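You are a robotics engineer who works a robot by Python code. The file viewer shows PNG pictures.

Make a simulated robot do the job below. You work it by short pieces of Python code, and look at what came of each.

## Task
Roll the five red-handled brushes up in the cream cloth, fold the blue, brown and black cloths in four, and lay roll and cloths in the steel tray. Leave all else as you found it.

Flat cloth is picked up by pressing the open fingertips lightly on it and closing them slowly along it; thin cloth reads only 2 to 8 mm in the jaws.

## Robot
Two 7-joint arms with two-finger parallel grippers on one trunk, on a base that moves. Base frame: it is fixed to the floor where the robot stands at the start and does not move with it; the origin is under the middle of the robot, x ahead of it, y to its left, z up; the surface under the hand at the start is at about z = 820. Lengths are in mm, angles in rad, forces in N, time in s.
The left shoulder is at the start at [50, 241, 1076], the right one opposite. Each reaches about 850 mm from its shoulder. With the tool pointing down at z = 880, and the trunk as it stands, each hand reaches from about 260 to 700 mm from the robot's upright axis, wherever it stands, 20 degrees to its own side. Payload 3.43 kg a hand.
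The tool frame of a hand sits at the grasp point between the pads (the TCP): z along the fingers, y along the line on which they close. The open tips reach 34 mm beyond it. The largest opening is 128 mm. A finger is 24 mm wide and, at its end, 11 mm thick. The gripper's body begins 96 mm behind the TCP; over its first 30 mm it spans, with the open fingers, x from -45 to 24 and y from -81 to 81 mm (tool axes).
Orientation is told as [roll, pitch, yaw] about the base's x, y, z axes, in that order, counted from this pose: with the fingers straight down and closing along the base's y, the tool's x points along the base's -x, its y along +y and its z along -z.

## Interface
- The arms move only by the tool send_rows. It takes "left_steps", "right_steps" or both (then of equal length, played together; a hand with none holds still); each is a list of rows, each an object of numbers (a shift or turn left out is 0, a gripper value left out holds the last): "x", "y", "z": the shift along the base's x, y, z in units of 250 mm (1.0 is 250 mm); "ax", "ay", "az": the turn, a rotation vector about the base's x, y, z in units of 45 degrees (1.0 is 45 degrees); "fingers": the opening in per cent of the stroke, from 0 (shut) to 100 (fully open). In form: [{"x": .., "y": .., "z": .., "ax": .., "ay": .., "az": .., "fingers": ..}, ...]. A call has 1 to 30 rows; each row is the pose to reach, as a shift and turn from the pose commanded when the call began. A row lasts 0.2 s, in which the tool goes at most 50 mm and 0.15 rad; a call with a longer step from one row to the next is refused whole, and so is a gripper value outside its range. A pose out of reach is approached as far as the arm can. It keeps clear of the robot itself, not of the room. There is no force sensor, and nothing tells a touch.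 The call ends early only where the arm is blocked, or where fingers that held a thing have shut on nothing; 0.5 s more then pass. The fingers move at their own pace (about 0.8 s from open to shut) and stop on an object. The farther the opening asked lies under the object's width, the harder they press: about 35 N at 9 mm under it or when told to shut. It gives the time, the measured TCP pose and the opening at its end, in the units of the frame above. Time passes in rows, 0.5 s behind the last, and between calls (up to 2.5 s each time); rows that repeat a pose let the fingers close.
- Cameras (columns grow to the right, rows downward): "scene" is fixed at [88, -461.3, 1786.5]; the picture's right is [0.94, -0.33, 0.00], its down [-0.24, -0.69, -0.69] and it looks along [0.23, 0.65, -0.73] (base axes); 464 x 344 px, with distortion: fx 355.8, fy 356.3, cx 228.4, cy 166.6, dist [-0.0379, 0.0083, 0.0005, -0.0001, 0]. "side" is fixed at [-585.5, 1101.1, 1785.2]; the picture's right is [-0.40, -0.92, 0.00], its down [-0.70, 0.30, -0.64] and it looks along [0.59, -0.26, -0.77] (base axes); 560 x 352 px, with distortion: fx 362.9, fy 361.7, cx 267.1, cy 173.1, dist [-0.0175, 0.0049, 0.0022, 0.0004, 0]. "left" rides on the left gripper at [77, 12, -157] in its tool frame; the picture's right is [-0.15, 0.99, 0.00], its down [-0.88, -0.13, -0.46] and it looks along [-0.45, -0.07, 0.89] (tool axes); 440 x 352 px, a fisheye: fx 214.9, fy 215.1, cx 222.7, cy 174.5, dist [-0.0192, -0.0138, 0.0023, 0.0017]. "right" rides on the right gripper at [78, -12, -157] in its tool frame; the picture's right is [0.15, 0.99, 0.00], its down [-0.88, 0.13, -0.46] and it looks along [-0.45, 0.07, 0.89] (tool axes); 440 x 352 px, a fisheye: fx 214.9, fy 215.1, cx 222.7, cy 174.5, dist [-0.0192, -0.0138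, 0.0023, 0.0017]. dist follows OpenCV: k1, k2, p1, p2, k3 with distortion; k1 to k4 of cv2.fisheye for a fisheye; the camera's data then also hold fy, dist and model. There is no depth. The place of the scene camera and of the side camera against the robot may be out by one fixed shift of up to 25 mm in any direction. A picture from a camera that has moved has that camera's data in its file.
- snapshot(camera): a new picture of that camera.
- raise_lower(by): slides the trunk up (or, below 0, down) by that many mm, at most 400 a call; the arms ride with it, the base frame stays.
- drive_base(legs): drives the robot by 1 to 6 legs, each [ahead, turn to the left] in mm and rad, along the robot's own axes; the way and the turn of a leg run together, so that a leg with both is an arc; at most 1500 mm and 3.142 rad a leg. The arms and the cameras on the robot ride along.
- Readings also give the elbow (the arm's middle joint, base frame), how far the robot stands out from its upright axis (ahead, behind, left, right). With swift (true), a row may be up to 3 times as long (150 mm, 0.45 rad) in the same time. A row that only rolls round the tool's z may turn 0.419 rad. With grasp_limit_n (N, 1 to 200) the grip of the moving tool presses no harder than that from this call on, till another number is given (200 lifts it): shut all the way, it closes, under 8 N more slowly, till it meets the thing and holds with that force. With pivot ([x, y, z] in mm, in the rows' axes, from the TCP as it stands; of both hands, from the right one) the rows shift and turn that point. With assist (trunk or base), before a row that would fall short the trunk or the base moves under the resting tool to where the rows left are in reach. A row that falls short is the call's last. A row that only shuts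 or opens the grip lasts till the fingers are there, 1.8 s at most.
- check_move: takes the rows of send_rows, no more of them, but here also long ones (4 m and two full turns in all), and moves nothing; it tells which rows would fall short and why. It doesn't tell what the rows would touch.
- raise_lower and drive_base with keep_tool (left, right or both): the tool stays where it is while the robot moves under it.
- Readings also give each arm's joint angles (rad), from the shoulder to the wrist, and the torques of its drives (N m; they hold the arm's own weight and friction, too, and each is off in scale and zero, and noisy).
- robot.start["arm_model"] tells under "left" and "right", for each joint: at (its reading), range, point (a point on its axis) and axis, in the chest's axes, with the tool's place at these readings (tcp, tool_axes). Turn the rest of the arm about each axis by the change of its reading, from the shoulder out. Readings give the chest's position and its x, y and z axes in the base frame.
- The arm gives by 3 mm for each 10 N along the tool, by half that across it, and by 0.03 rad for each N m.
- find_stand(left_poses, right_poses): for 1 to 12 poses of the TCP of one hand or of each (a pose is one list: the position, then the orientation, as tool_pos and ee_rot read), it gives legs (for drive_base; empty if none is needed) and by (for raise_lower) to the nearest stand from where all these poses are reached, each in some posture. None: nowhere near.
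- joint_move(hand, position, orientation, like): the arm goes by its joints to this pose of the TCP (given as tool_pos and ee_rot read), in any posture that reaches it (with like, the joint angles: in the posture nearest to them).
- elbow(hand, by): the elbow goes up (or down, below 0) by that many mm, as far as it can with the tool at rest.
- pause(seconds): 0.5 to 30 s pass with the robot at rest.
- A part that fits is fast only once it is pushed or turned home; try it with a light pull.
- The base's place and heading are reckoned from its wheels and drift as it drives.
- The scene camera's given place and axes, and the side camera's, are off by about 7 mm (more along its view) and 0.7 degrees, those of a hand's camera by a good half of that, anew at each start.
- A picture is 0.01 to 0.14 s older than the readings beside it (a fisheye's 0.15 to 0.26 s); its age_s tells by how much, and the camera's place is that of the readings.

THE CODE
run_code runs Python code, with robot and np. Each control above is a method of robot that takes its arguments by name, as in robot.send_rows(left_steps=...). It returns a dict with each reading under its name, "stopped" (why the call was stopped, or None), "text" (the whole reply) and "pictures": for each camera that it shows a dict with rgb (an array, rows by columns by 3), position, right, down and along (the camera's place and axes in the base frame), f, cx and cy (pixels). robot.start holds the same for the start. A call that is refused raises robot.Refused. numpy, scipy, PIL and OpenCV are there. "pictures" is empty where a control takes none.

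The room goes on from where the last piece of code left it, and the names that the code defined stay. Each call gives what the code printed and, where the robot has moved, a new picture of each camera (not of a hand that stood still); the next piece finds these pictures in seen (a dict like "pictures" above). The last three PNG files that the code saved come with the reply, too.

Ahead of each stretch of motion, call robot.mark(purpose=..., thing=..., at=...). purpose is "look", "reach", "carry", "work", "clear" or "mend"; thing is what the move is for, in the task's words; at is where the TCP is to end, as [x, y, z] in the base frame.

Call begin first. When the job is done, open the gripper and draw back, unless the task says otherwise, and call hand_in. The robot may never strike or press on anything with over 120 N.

Request:
begin()

```text
The code runs in /workdir/runs/start0.
t: 0.0
left_tool_pos: [513.7, 333.6, 1044.7]
left_ee_rot: [0.0, -0.002, 0.002]
left_opening: 128.0
left_joint angles: [2.204, 0.773, -1.944, 1.267, -1.175, 1.785, -2.688]
left_joint torques: [14.58, -3.75, 5.52, -2.31, 0.03, 0.04, 0.06]
left_elbow: [243.0, 444.0, 1209.0]
right_tool_pos: [431.0, -91.2, 1005.2]
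right_ee_rot: [0.0, 0.0, -0.002]
right_opening: 128.0
right_joint angles: [2.012, 0.466, -1.611, 1.658, -1.162, 1.691, -1.93]
right_joint torques: [13.59, 0.1, 6.11, -2.36, 0.11, 0.06, 0.0]
right_elbow: [308.9, -362.0, 1197.0]
trunk travel left (down, up): [-247.0, 154.0]
robot x, y, heading: [4.4, 0.1, -0.0]
stands out: [560.0, 280.0, 510.0, 420.0]
chest position: [0.0, 0.0, 1075.5]
chest axes: [[1.0, 0.0, 0.0], [0.0, 1.0, 0.0], [0.0, 0.0, 1.0]]
at 0 s; pictures: scene, right, left, side
```

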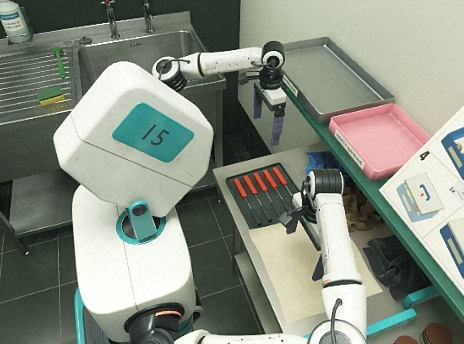

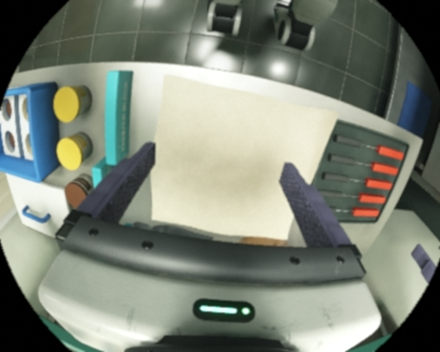

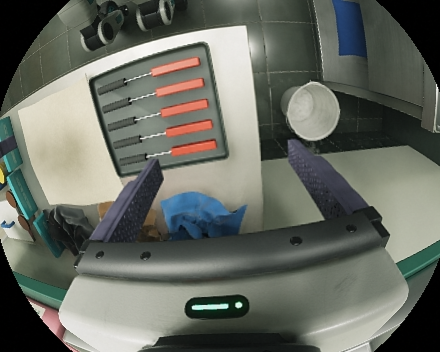

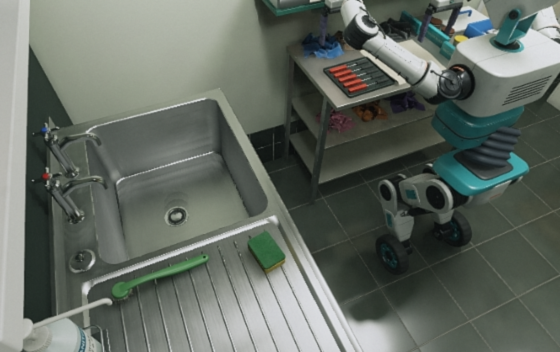

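```python
from PIL import Image
import cv2, json
print(robot.start.keys())
for k,v in robot.start['pictures'].items():
    print(k,{a:(b if a!='rgb' else b.shape) for a,b in v.items()})
print(robot.start['arm_model'])
def save(p,name,scale=3,box=None):
    im=p['rgb'] if isinstance(p,dict) else p
    if box is not None: im=im[box[1]:box[3],box[0]:box[2]]
    im=cv2.resize(np.ascontiguousarray(im),None,fx=scale,fy=scale,interpolation=cv2.INTER_CUBIC)
    Image.fromarray(im).save(name)
S0=robot.start['pictures']
save(S0['scene'],'scene.png',3)
save(S0['left'],'left.png',3)
save(S0['right'],'right.png',3)
```

```text
dict_keys(['stopped', 'text', 't', 'left_tool_pos', 'left_ee_rot', 'left_opening', 'left_joint angles', 'left_joint torques', 'left_elbow', 'right_tool_pos', 'right_ee_rot', 'right_opening', 'right_joint angles', 'right_joint torques', 'right_elbow', 'trunk travel left (down, up)', 'robot x, y, heading', 'stands out', 'chest position', 'chest axes', 'pictures', 'arm_model'])
scene {'position': array([  88. , -461.3, 1786.5]), 'right': array([ 0.9423, -0.3349,  0.    ]), 'down': array([-0.2435, -0.685 , -0.6866]), 'along': array([ 0.2299,  0.647 , -0.727 ]), 'f': 355.8, 'cx': 228.4, 'cy': 166.6, 'fy': 356.3, 'dist': array([-0.0379,  0.0083,  0.0005, -0.0001,  0.    ]), 'model': 'radial', 'age_s': 0.029, 'rgb': (344, 464, 3)}
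right {'position': array([ 353. , -102.3, 1162.9]), 'right': array([-1.442e-01,  9.895e-01, -6.000e-04]), 'down': array([0.881 , 0.1286, 0.4554]), 'along': array([ 0.4507,  0.0651, -0.8903]), 'f': 214.9, 'cx': 222.7, 'cy': 174.5, 'fy': 215.1, 'dist': array([-0.0192, -0.0138,  0.0023,  0.0017]), 'model': 'fisheye', 'age_s': 0.187, 'rgb': (352, 440, 3)}
left {'position': array([ 436.2,  344. , 1201.4]), 'right': array([ 0.1449,  0.9894, -0.0012]), 'down': array([ 0.8805, -0.1284,  0.4563]), 'along': array([ 0.4514, -0.0672, -0.8899]), 'f': 214.9, 'cx': 222.7, 'cy': 174.5, 'fy': 215.1, 'dist': array([-0.0192, -0.0138,  0.0023,  0.0017]), 'model': 'fisheye', 'age_s': 0.202, 'rgb': (352, 440, 3)}
side {'position': array([-585.5, 1101.1, 1785.2]), 'right': array([-0.3973, -0.9177,  0.    ]), 'down': array([-0.7033,  0.3045, -0.6424]), 'along': array([ 0.5895, -0.2552, -0.7664]), 'f': 362.9, 'cx': 267.1, 'cy': 173.1, 'fy': 361.7, 'dist': array([-0.0175,  0.0049,  0.0022,  0.0004,  0.    ]), 'model': 'radial', 'age_s': 0.041, 'rgb': (352, 560, 3)}
{'left': {'at': [2.20505, 0.77388, -1.9436, 1.26763, -1.17461, 1.78617, -2.68763], 'range': [[-1.15192, 2.96706], [-0.40143, 2.56563], [-2.56563, 2.56563], [0.03491, 2.51327], [-2.86234, 2.86234], [-2.00713, 2.00713], [-3.00197, 3.00197]], 'point': [[50.0, 176.8, 0.0], [50.0, 241.2, 0.0], [103.6, 306.1, 39.4], [243.4, 444.5, 133.2], [334.3, 420.8, 161.4], [513.5, 333.7, 205.2], [513.5, 333.6, 150.2]], 'axis': [[0.0, -1.0, 0.0], [-0.5926, 0.0, 0.8055], [-0.5761, -0.6989, -0.4239], [0.3469, 0.2605, -0.901], [-0.8784, 0.4271, -0.2147], [0.4373, 0.8993, 0.0], [-0.001, 0.0005, 1.0]], 'slides': [False, False, False, False, False, False, False], 'tcp': [513.7, 333.6, -30.8], 'tool_axes': [[-1.0, -0.0015, -0.001], [-0.0015, 1.0, -0.0005], [0.001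, -0.0005, -1.0]]}, 'right': {'at': [2.01271, 0.46565, -1.61164, 1.65841, -1.16256, 1.69157, -1.92964], 'range': [[-1.15192, 2.96706], [-0.40143, 2.56563], [-2.56563, 2.56563], [0.03491, 2.51327], [-2.86234, 2.86234], [-2.00713, 2.00713], [-3.00197, 3.00197]], 'point': [[50.0, -176.7, 0.0], [50.0, -241.1, 0.0], [125.1, -282.9, 35.5], [308.8, -362.5, 121.6], [359.3, -280.7, 141.1], [430.9, -91.3, 165.7], [430.9, -91.2, 110.7]], 'axis': [[0.0, -1.0, 0.0], [0.4277, 0.0, -0.9039], [0.8077, -0.449, 0.3822], [-0.4108, 0.0365, 0.911], [0.3506, 0.9287, 0.1209], [-0.9355, 0.3532, -0.0002], [0.0003, 0.0002, -1.0]], 'slides': [False, False, False, False, False, False, False], 'tcp': [430.9, -91.2, -70.3], 'tool_axes': [[-1.0, 0.0022, -0.0003], [0.0022, 1.0, 0.0002], [0.0003, 0.0002, -1.0]]}}
at 0 s; pictures: scene.png, left.png, right.png
```

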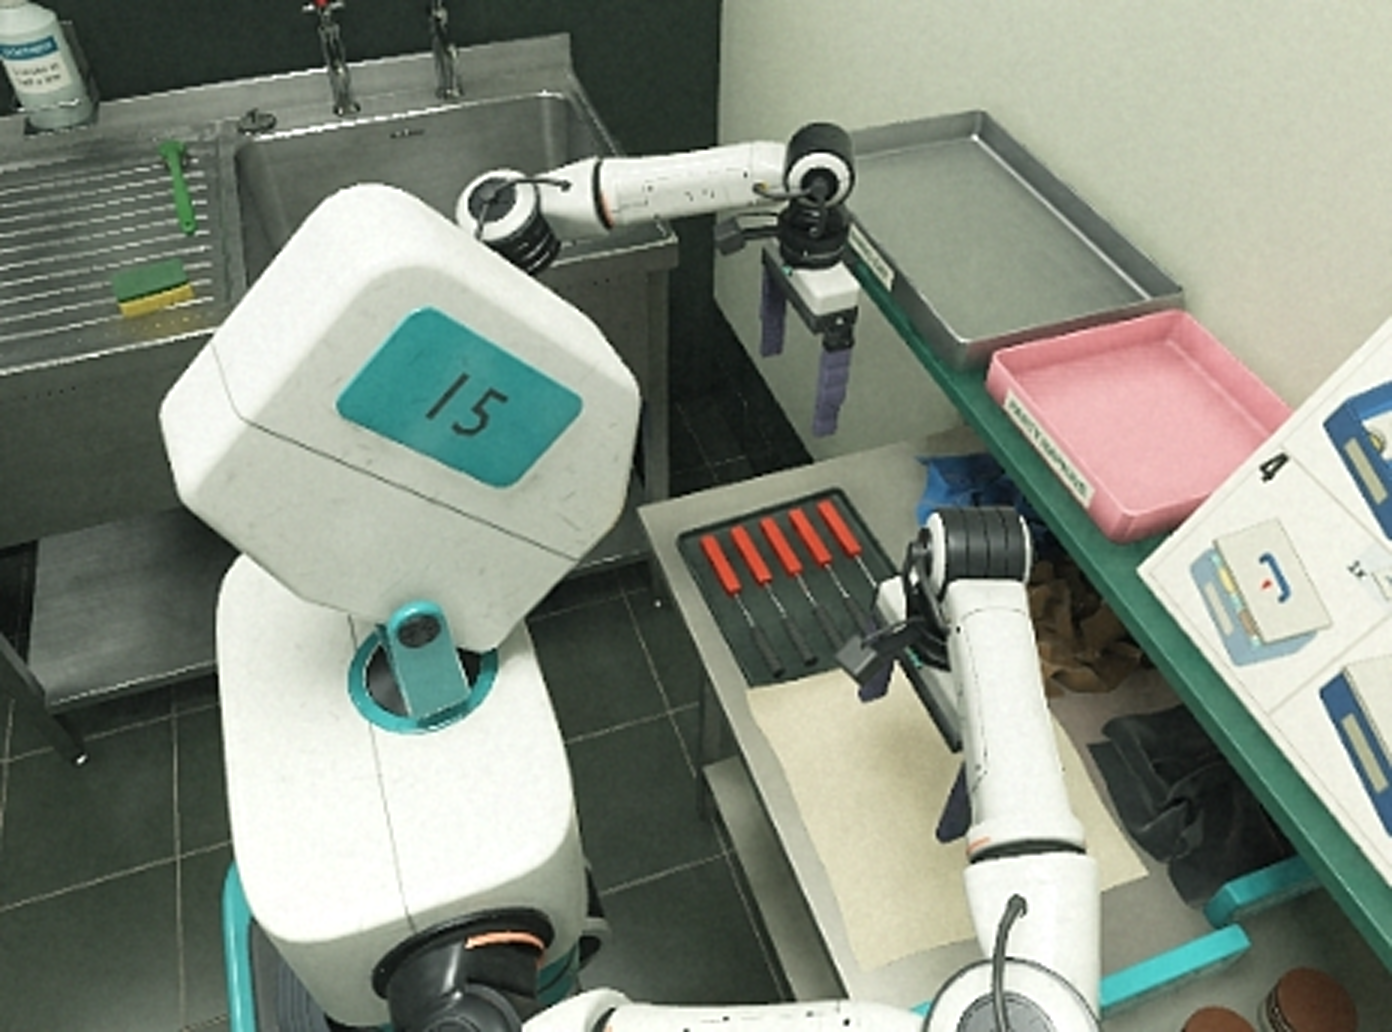

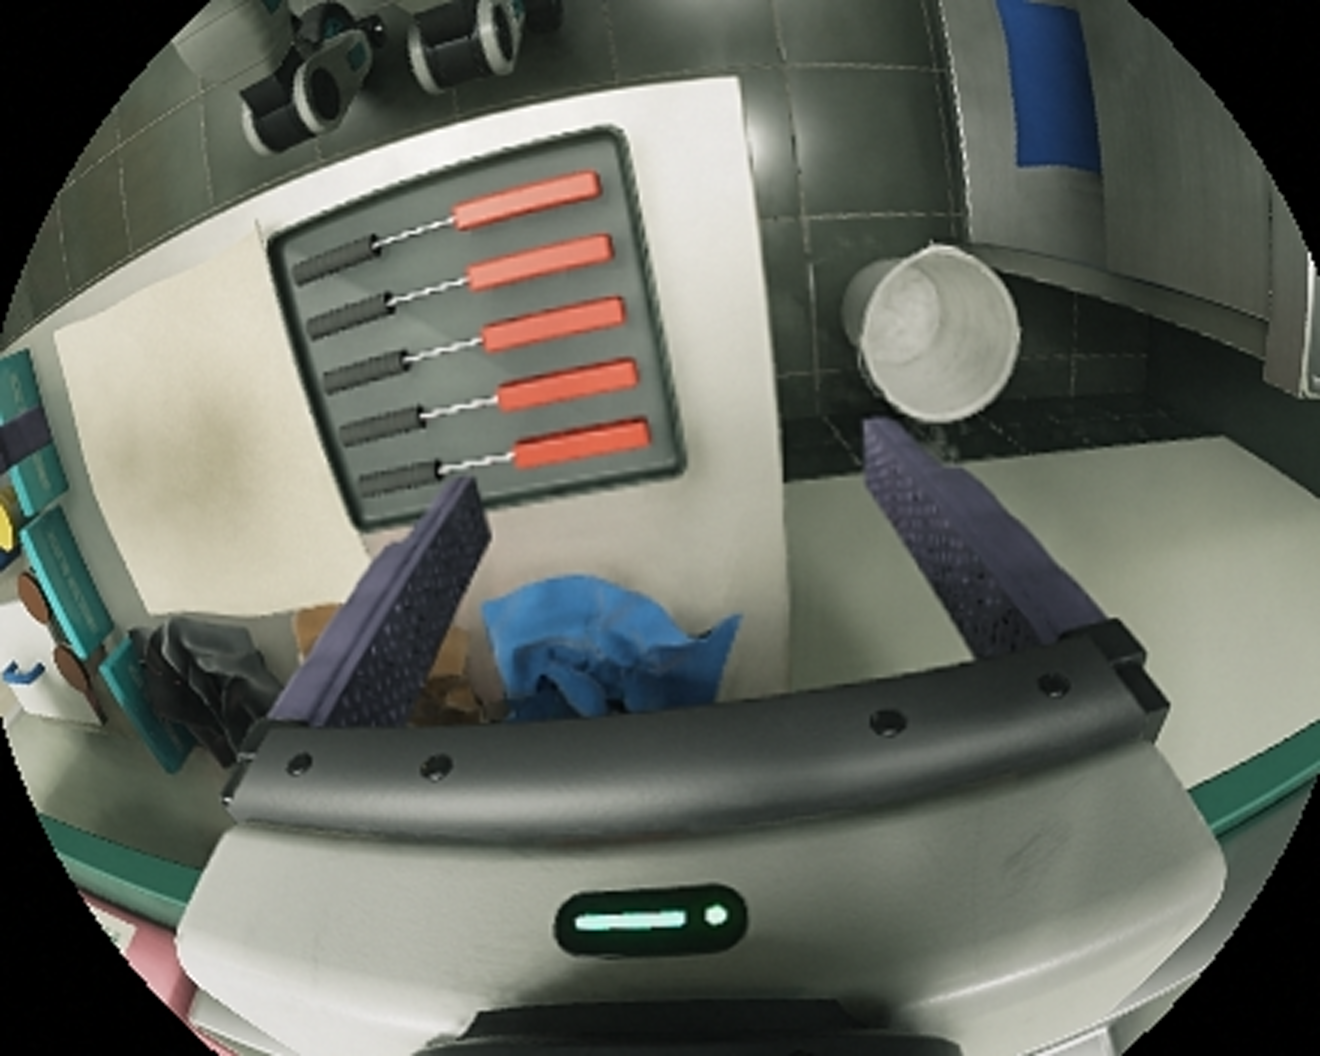

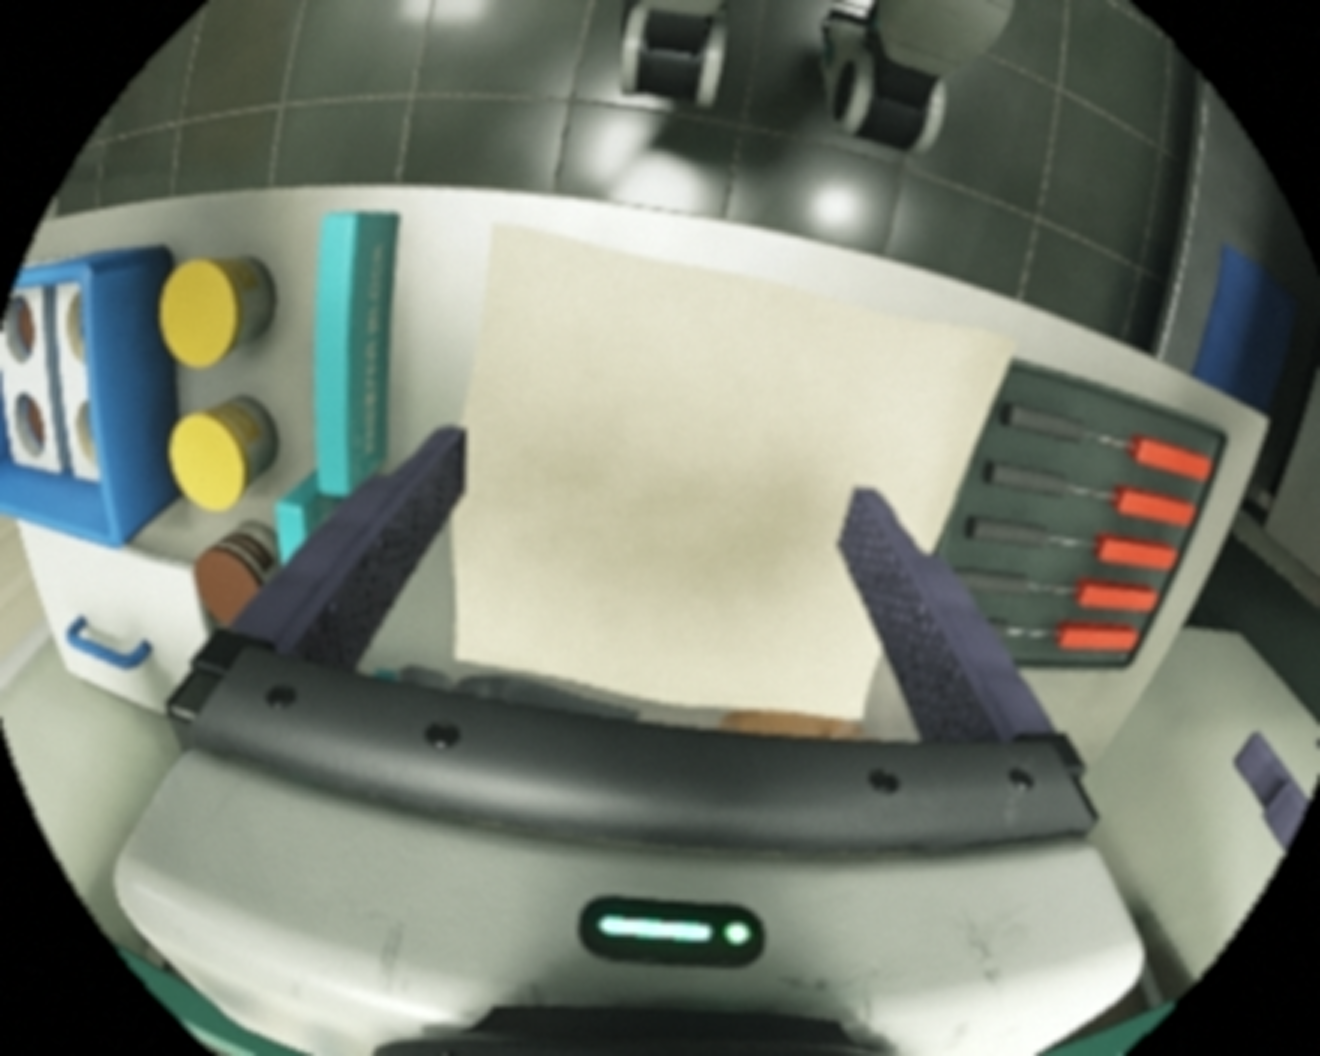

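```python
from scipy.spatial.transform import Rotation as Rot
def proj(p,P):
    P=np.atleast_2d(np.asarray(P,float))
    d=P-p['position']
    x=d@p['right'];y=d@p['down'];z=d@p['along']
    k=p['dist']
    if p['model']=='fisheye':
        r=np.hypot(x,y)+1e-9
        th=np.arctan2(r,z)
        thd=th*(1+k[0]*th**2+k[1]*th**4+k[2]*th**6+k[3]*th**8)
        u=p['f']*thd*x/r+p['cx'];v=p['fy']*thd*y/r+p['cy']
    else:
        a=x/z;b=y/z;r2=a*a+b*b
        rad=1+k[0]*r2+k[1]*r2**2+k[4]*r2**3
        u=p['f']*(a*rad+2*k[2]*a*b+k[3]*(r2+2*a*a))+p['cx']
        v=p['fy']*(b*rad+k[2]*(r2+2*b*b)+2*k[3]*a*b)+p['cy']
    return np.stack([u,v],-1)
def ray(p,uv):
    K=np.array([[p['f'],0,p['cx']],[0,p['fy'],p['cy']],[0,0,1]])
    if p['model']=='fisheye':
        a=(uv[0]-p['cx'])/p['f'];b=(uv[1]-p['cy'])/p['fy'];thd=np.hypot(a,b)+1e-12;k=p['dist'];th=thd
        for _ in range(20):
            th=thd/(1+k[0]*th**2+k[1]*th**4+k[2]*th**6+k[3]*th**8)
        d=np.sin(th)*(a*p['right']+b*p['down'])/thd+np.cos(th)*p['along']
    else:
        a,b=cv2.undistortPoints(np.array([[uv]],float),K,np.array(p['dist']))[0,0]
        d=a*p['right']+b*p['down']+p['along']
    return d/np.linalg.norm(d)
def onz(p,uv,z=820):
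    d=ray(p,uv);return p['position']+d*(z-p['position'][2])/d[2]
def tri(*pairs):
    A=np.zeros((3,3));b=np.zeros(3);L=[]
    for p,uv in pairs:
        d=ray(p,uv);M=np.eye(3)-np.outer(d,d);A+=M;b+=M@p['position'];L.append((M,p['position']))
    X=np.linalg.solve(A,b)
    return X.round(1),[round(float(np.linalg.norm(M@(X-o))),1) for M,o in L]
def ortho(p,name=None,z=820,xr=(250,900),yr=(-400,450),s=1.5,grid=50):
    # up = +x, left = +y
    H=int((xr[1]-xr[0])*s);W=int((yr[1]-yr[0])*s)
    X,Y=np.meshgrid(xr[1]-np.arange(H)/s,yr[1]-np.arange(W)/s,indexing='ij')
    uv=proj(p,np.stack([X.ravel(),Y.ravel(),np.full(X.size,z)],-1)).reshape(H,W,2).astype(np.float32)
    im=cv2.remap(np.ascontiguousarray(p['rgb']),uv[...,0],uv[...,1],cv2.INTER_CUBIC)
    if grid:
        ov=im.copy()
        for x in range(int(np.ceil(xr[0]/grid))*grid,int(xr[1]),grid):
            r=int((xr[1]-x)*s);cv2.line(ov,(0,r),(W,r),(255,0,255),1)
        for y in range(int(np.ceil(yr[0]/grid))*grid,int(yr[1]),grid):
            c=int((yr[1]-y)*s);cv2.line(ov,(c,0),(c,H),(255,0,255),1)
        im=cv2.addWeighted(ov,0.3,im,0.7,0)
        for x in range(int(np.ceil(xr[0]/grid))*grid,int(xr[1]),grid):
            r=int((xr[1]-x)*s);cv2.putText(im,str(x),(2,r-2),0,0.45,(255,255,0),1)
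        for y in range(int(np.ceil(yr[0]/grid))*grid,int(yr[1]),grid):
            c=int((yr[1]-y)*s);cv2.putText(im,str(y),(c+2,12),0,0.45,(255,255,0),1)
    if name: Image.fromarray(im).save(name)
    return im
ortho(S0['scene'],'o1.png');ortho(S0['left'],'o2.png');ortho(S0['right'],'o3.png')
sc,le,ri,si=S0['scene'],S0['left'],S0['right'],S0['side']
print(tri((le,(739/3,76/3)),(ri,(1268/3,418/3))), tri((le,(739/3,76/3)),(ri,(1268/3,418/3)),(sc,(638/3,507/3))))
print(tri((le,(55/3,331/3)),(ri,(494/3,224/3))),tri((le,(148/3,614/3)),(ri,(456/3,658/3))))
```

```text
(array([356.6, 395.7, 820.3]), [3.4, 3.4]) (array([349. , 402.9, 815.4]), [6.5, 11.0, 15.3])
(array([ 363.4, -193.5,  820. ]), [0.9, 0.9]) (array([ 655.2, -211.4,  819.6]), [0.0, 0.0])
at 0 s; pictures: o1.png, o2.png, o3.png
```

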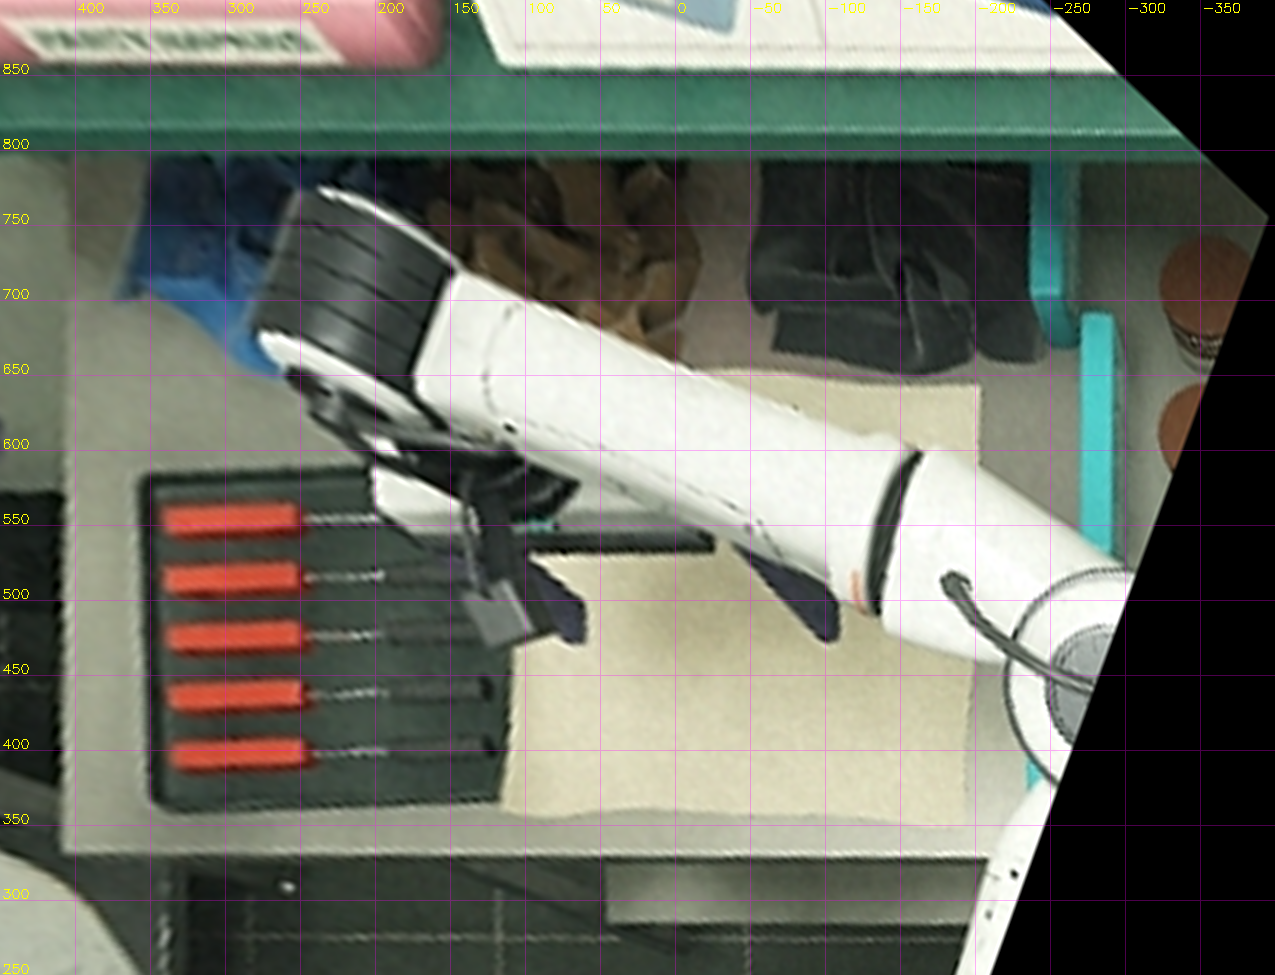

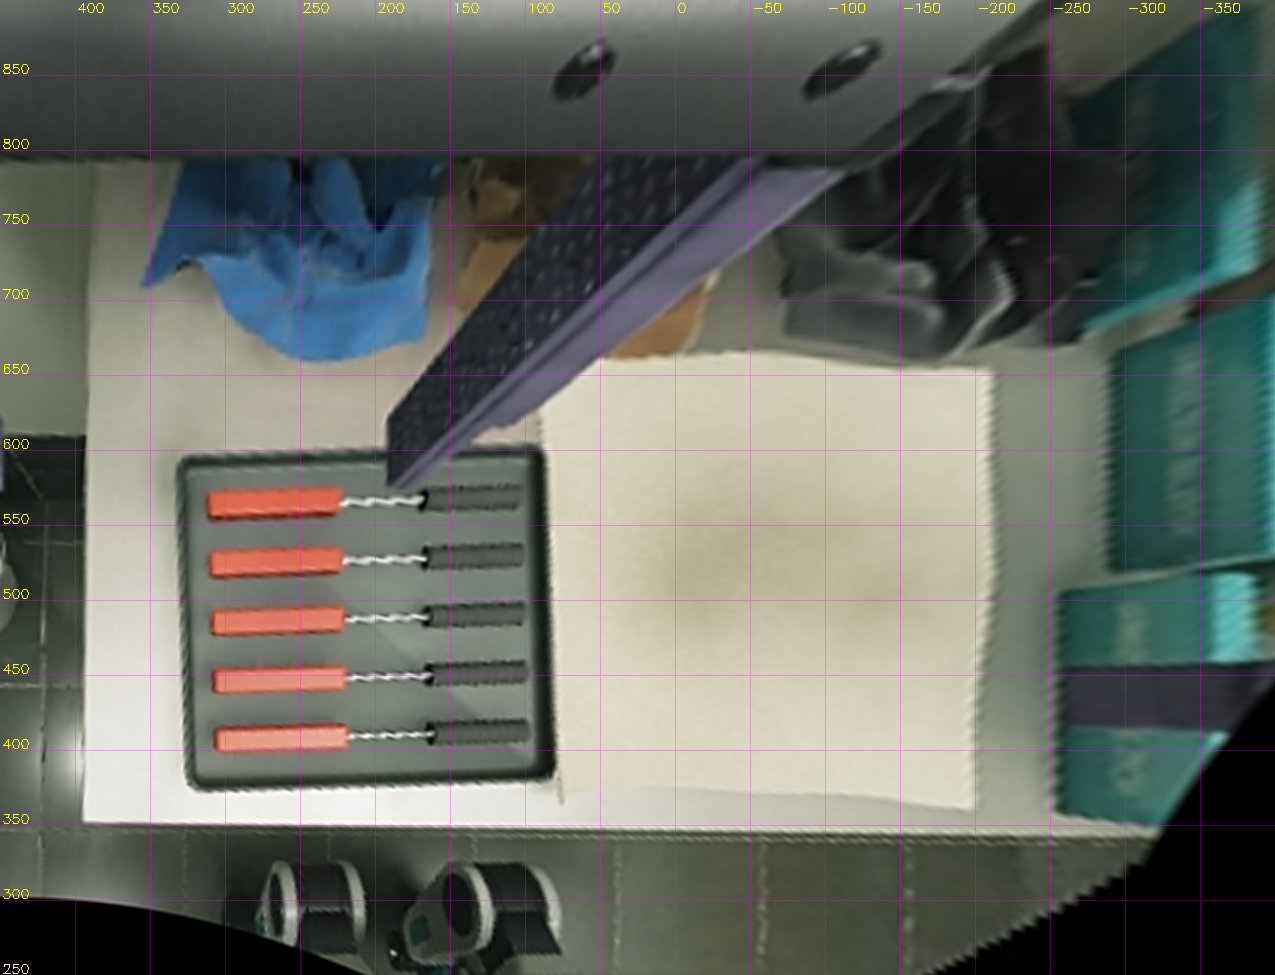

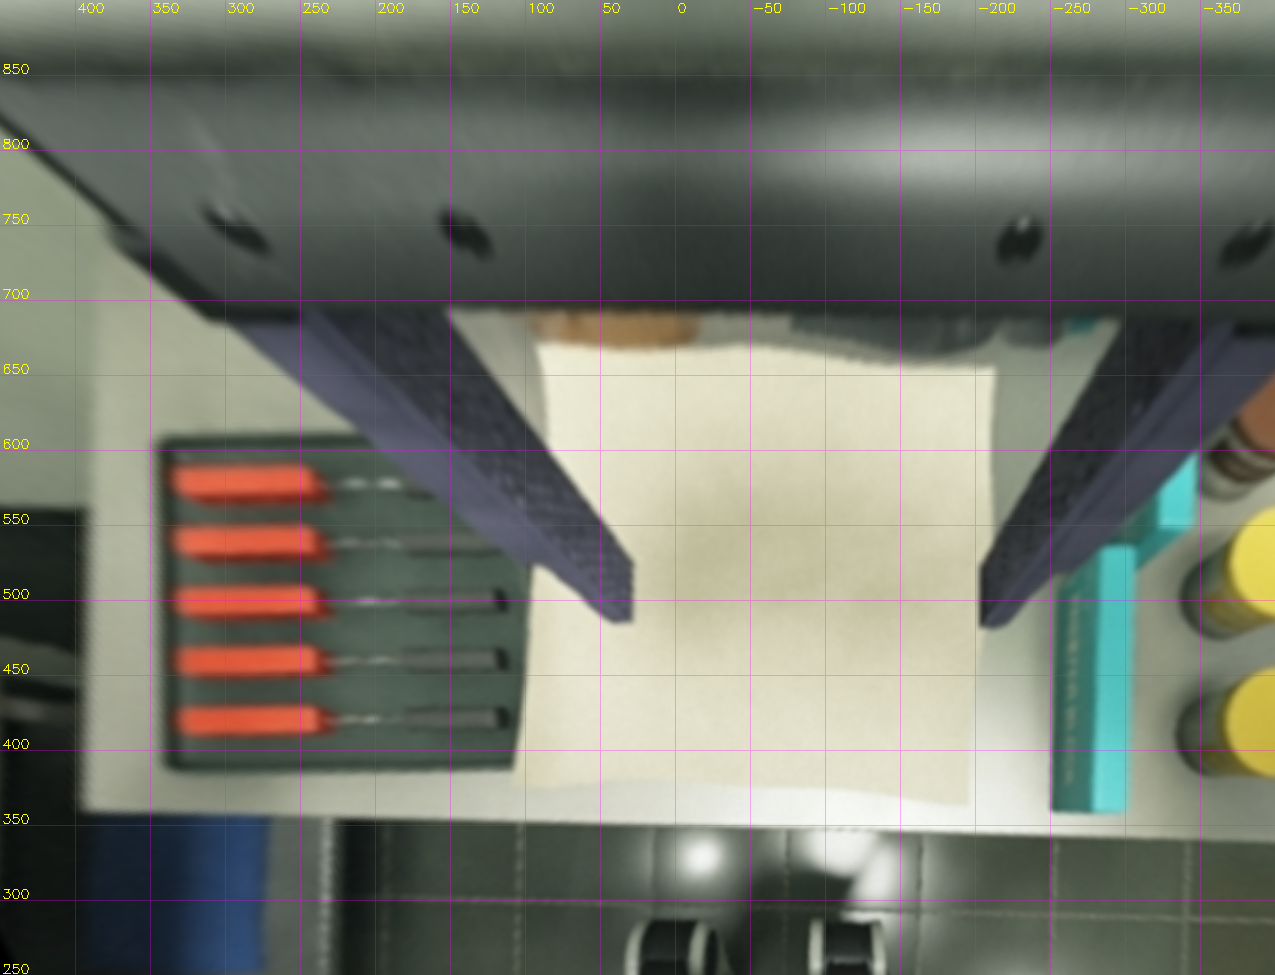

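```python
save(S0['side'],'a.png',5,(230,0,520,220))
save(S0['scene'],'b.png',5,(230,20,464,220))
save(S0['scene'],'c.png',5,(230,140,464,344))
```

```text
at 0 s; pictures: a.png, b.png, c.png
```

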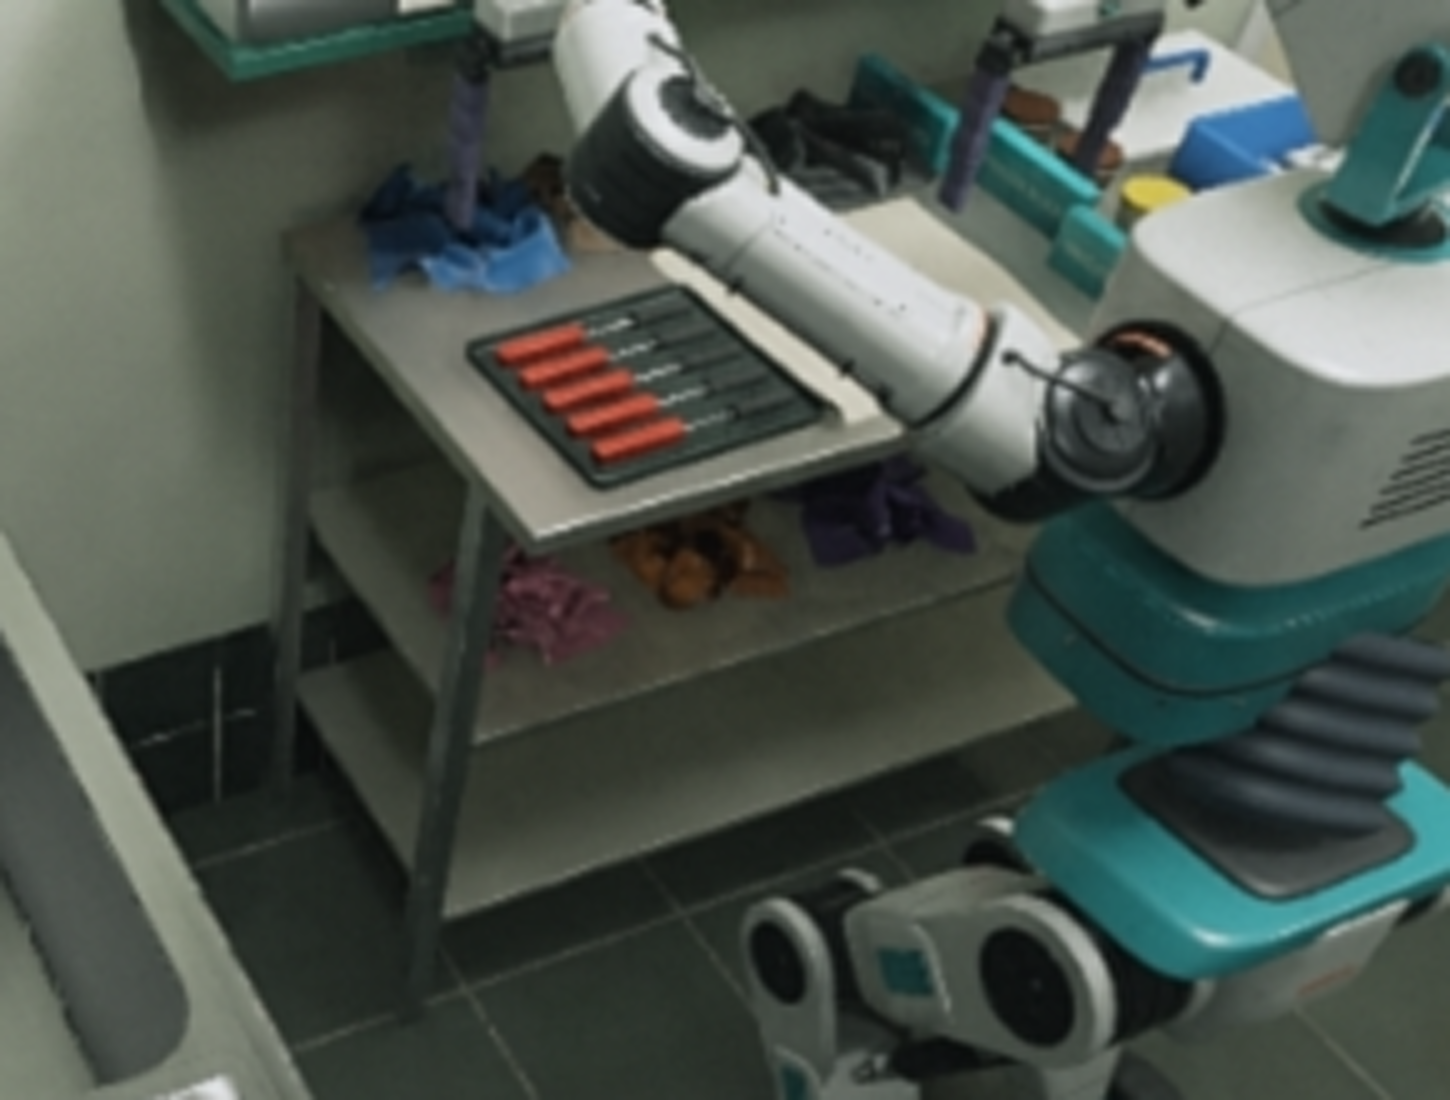

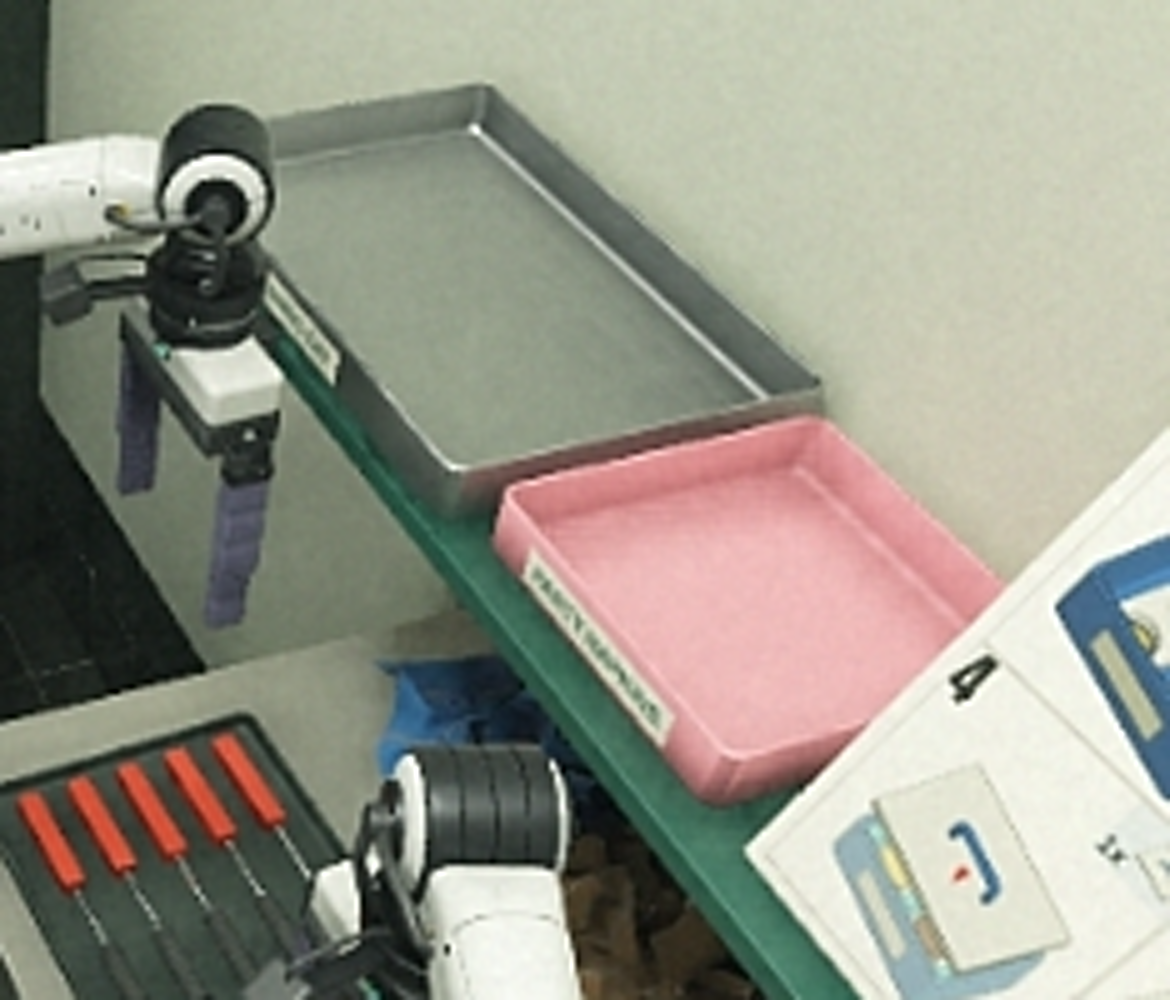

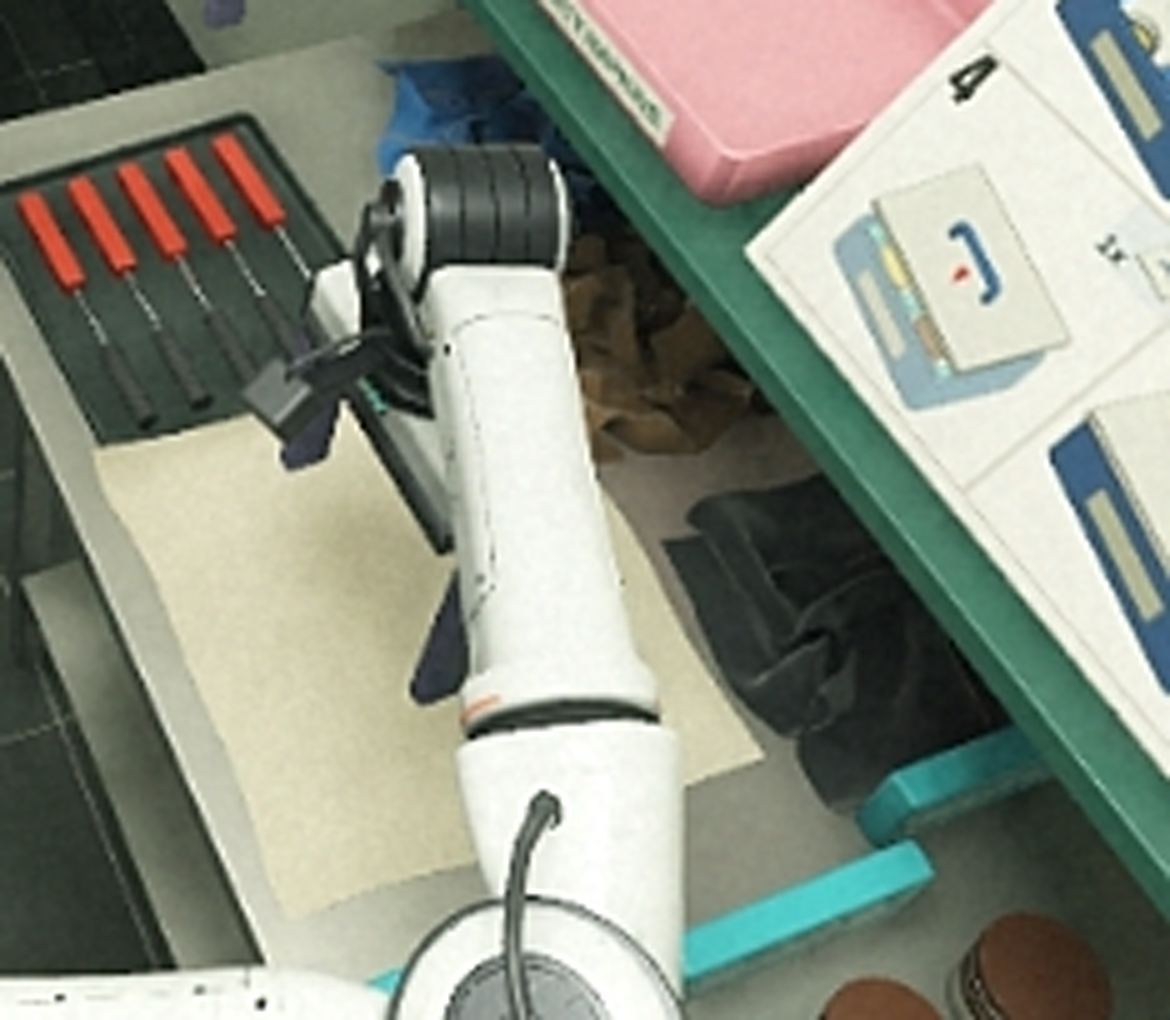

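```python
import time
def avg(cam,n=6):
    ps=[]
    for i in range(n):
        r=robot.snapshot(camera=cam); ps.append(r['pictures'][cam])
    p=dict(ps[-1]); p['rgb']=np.mean([q['rgb'].astype(float) for q in ps],0).round().astype(np.uint8)
    return p,r
t0=time.time()
A,r=avg('scene'); print(time.time()-t0, r['text'][:300])
def zoom(p,name,box,scale,gamma=1.0,tick=10,pts=None):
    im=p['rgb'][box[1]:box[3],box[0]:box[2]]
    if gamma!=1: im=(255*(im/255.)**gamma).astype(np.uint8)
    im=cv2.resize(np.ascontiguousarray(im),None,fx=scale,fy=scale,interpolation=cv2.INTER_CUBIC)
    if tick:
        for u in range(int(np.ceil(box[0]/tick))*tick,box[2],tick):
            c=int((u-box[0]+.5)*scale);cv2.line(im,(c,0),(c,8),(255,255,0),1);cv2.putText(im,str(u),(c-12,20),0,0.38,(255,255,0),1)
        for v in range(int(np.ceil(box[1]/tick))*tick,box[3],tick):
            c=int((v-box[1]+.5)*scale);cv2.line(im,(0,c),(8,c),(255,255,0),1);cv2.putText(im,str(v),(10,c+4),0,0.38,(255,255,0),1)
    if pts is not None:
        for q in proj(p,pts):
            cv2.drawMarker(im,(int((q[0]-box[0]+.5)*scale),int((q[1]-box[1]+.5)*scale)),(0,255,0),cv2.MARKER_CROSS,10,1)
    if name: Image.fromarray(im).save(name)
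    return im
zoom(A,'a.png',(290,130,440,320),6,gamma=0.55)
zoom(S0['left'],'b.png',(20,130,320,270),5,gamma=0.7)
```

```text
1.3932461738586426 taken
at 0 s; pictures: a.png, b.png
```

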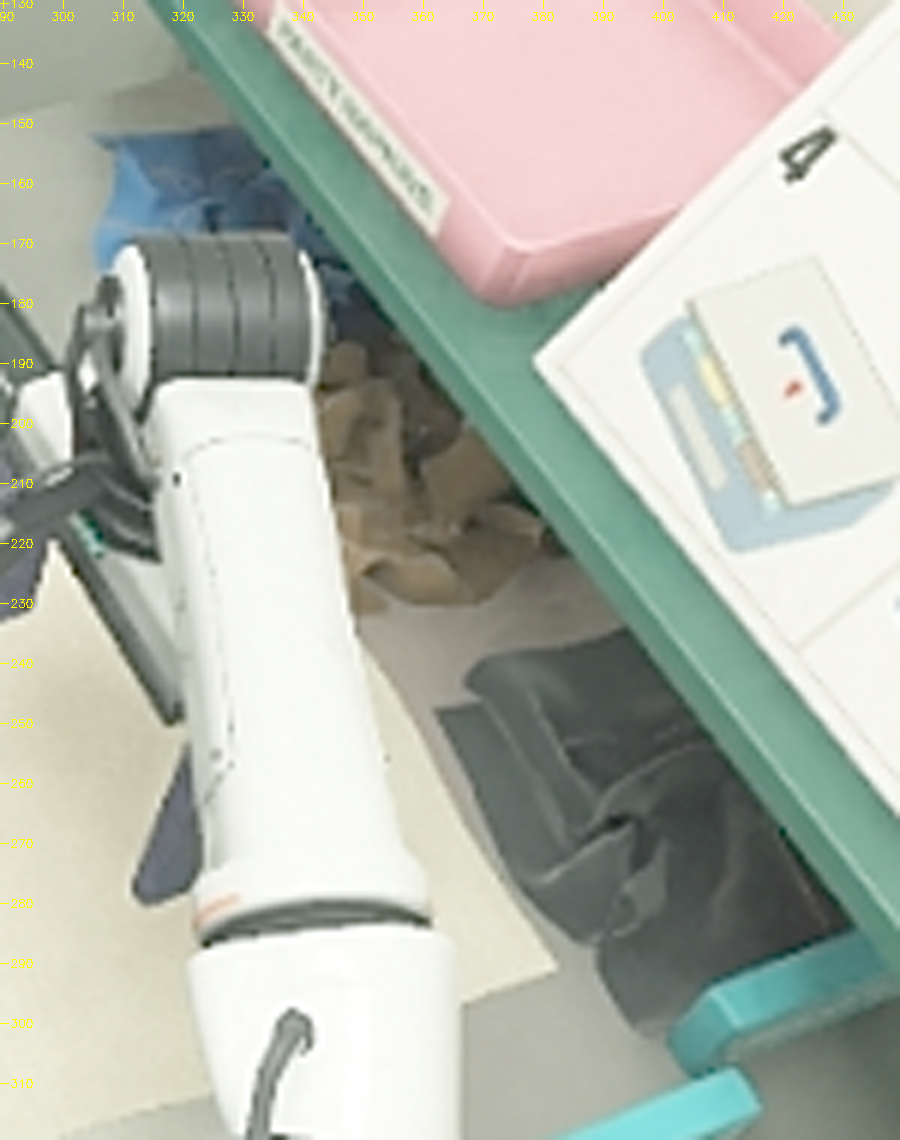

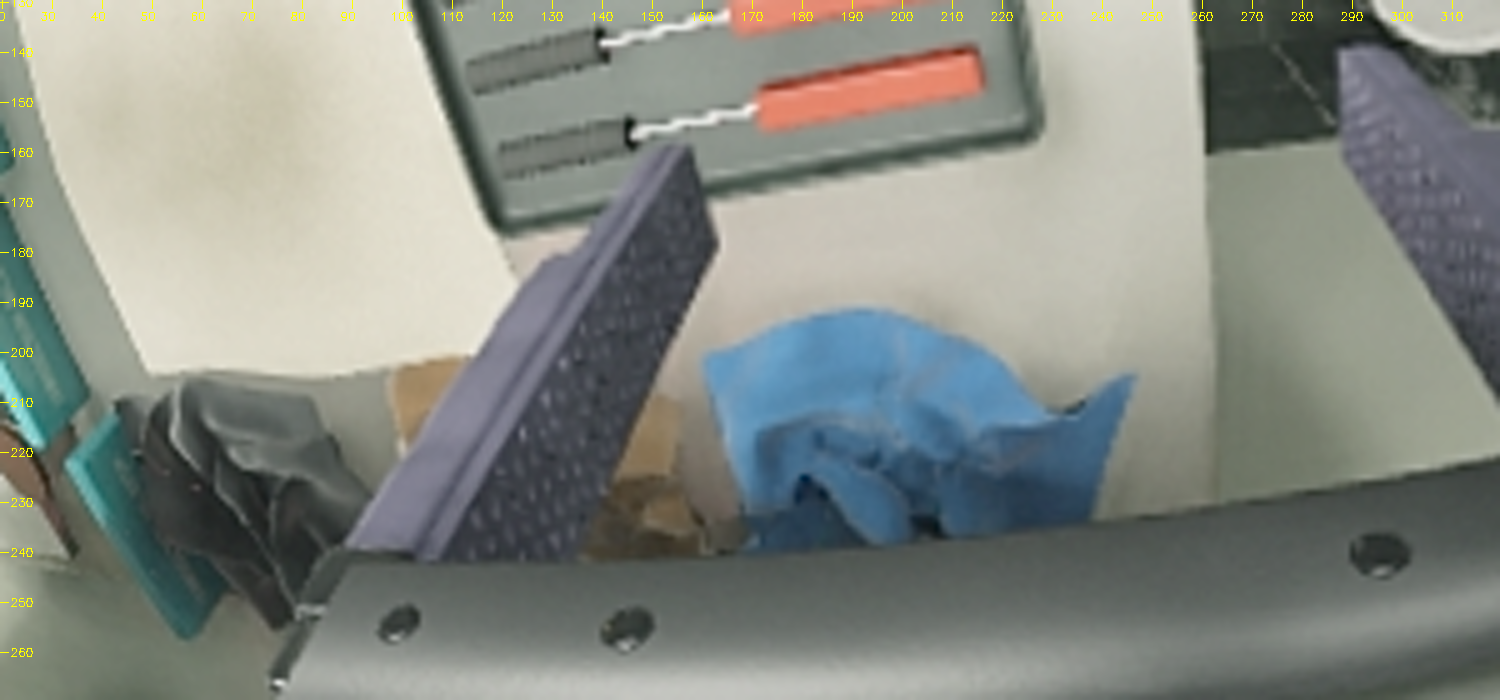

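```python
Si,_=avg('side');Le,_=avg('left');Ri,_=avg('right');Sc=A
from scipy import ndimage as ndi
def reds(p,minA=8):
    im=p['rgb'].astype(float);m=(im[...,0]>1.45*im[...,1])&(im[...,0]>1.5*im[...,2])&(im[...,0]>120)
    lab,n=ndi.label(m);out=[]
    for i in range(1,n+1):
        v,u=np.nonzero(lab==i)
        if len(u)>=minA: out.append((round(u.mean(),2),round(v.mean(),2),len(u)))
    return out
for n,p in dict(sc=Sc,si=Si,le=Le,ri=Ri).items(): print(n,reds(p))
def Rtool(rpy):
    return Rot.from_euler('xyz',rpy).as_matrix()@np.diag([-1.,1,-1])
def tips(pos,rpy,op):
    R=Rtool(rpy);return np.array([np.array(pos)+R@np.array([sx*12,sy*(op/2+dy),34]) for sy in(-1,1) for sx in(-1,1) for dy in (0,11)])
st=robot.start
T=np.vstack([tips(st['left_tool_pos'],st['left_ee_rot'],128),tips(st['right_tool_pos'],st['right_ee_rot'],128)])
zoom(Sc,'a.png',(200,90,340,330),5,pts=T)
zoom(Si,'b.png',(260,0,480,130),6,pts=T)
a=zoom(Le,None,(130,120,330,200),7,pts=T);b=zoom(Ri,None,(130,120,330,200),7,pts=T)
Image.fromarray(np.vstack([a,b])).save('c.png')
```

```text
sc [(np.float64(367.85), np.float64(114.94), 560), (np.float64(279.25), np.float64(175.2), 91), (np.float64(387.57), np.float64(171.76), 93), (np.float64(366.65), np.float64(172.41), 17), (np.float64(269.58), np.float64(178.24), 93), (np.float64(259.96), np.float64(181.37), 95), (np.float64(374.03), np.float64(175.31), 29), (np.float64(249.86), np.float64(184.15), 93), (np.float64(239.84), np.float64(187.21), 95)]
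si [(np.float64(337.8), np.float64(67.9), 60), (np.float64(342.0), np.float64(72.56), 55), (np.float64(347.34), np.float64(77.07), 58), (np.float64(352.3), np.float64(81.93), 57), (np.float64(357.31), np.float64(87.0), 58), (np.float64(45.79), np.float64(175.36), 14)]
le [(np.float64(179.57), np.float64(64.91), 297), (np.float64(179.62), np.float64(86.91), 451), (np.float64(184.32), np.float64(107.51), 469), (np.float64(189.18), np.float64(127.92), 448), (np.float64(193.47), np.float64(147.79), 410), (np.float64(59.44), np.float64(331.0), 41)]
ri [(np.float64(389.98), np.float64(152.42), 232), (np.float64(384.22), np.float64(168.59), 225), (np.float64(378.43), np.float64(184.03), 216), (np.float64(71.61), np.float64(190.65), 23), (np.float64(371.77), np.float64(198.74), 215), (np.float64(74.31), np.float64(198.84), 55), (np.float64(365.38), np.float64(212.13), 213)]
at 0 s; pictures: a.png, b.png, c.png
```

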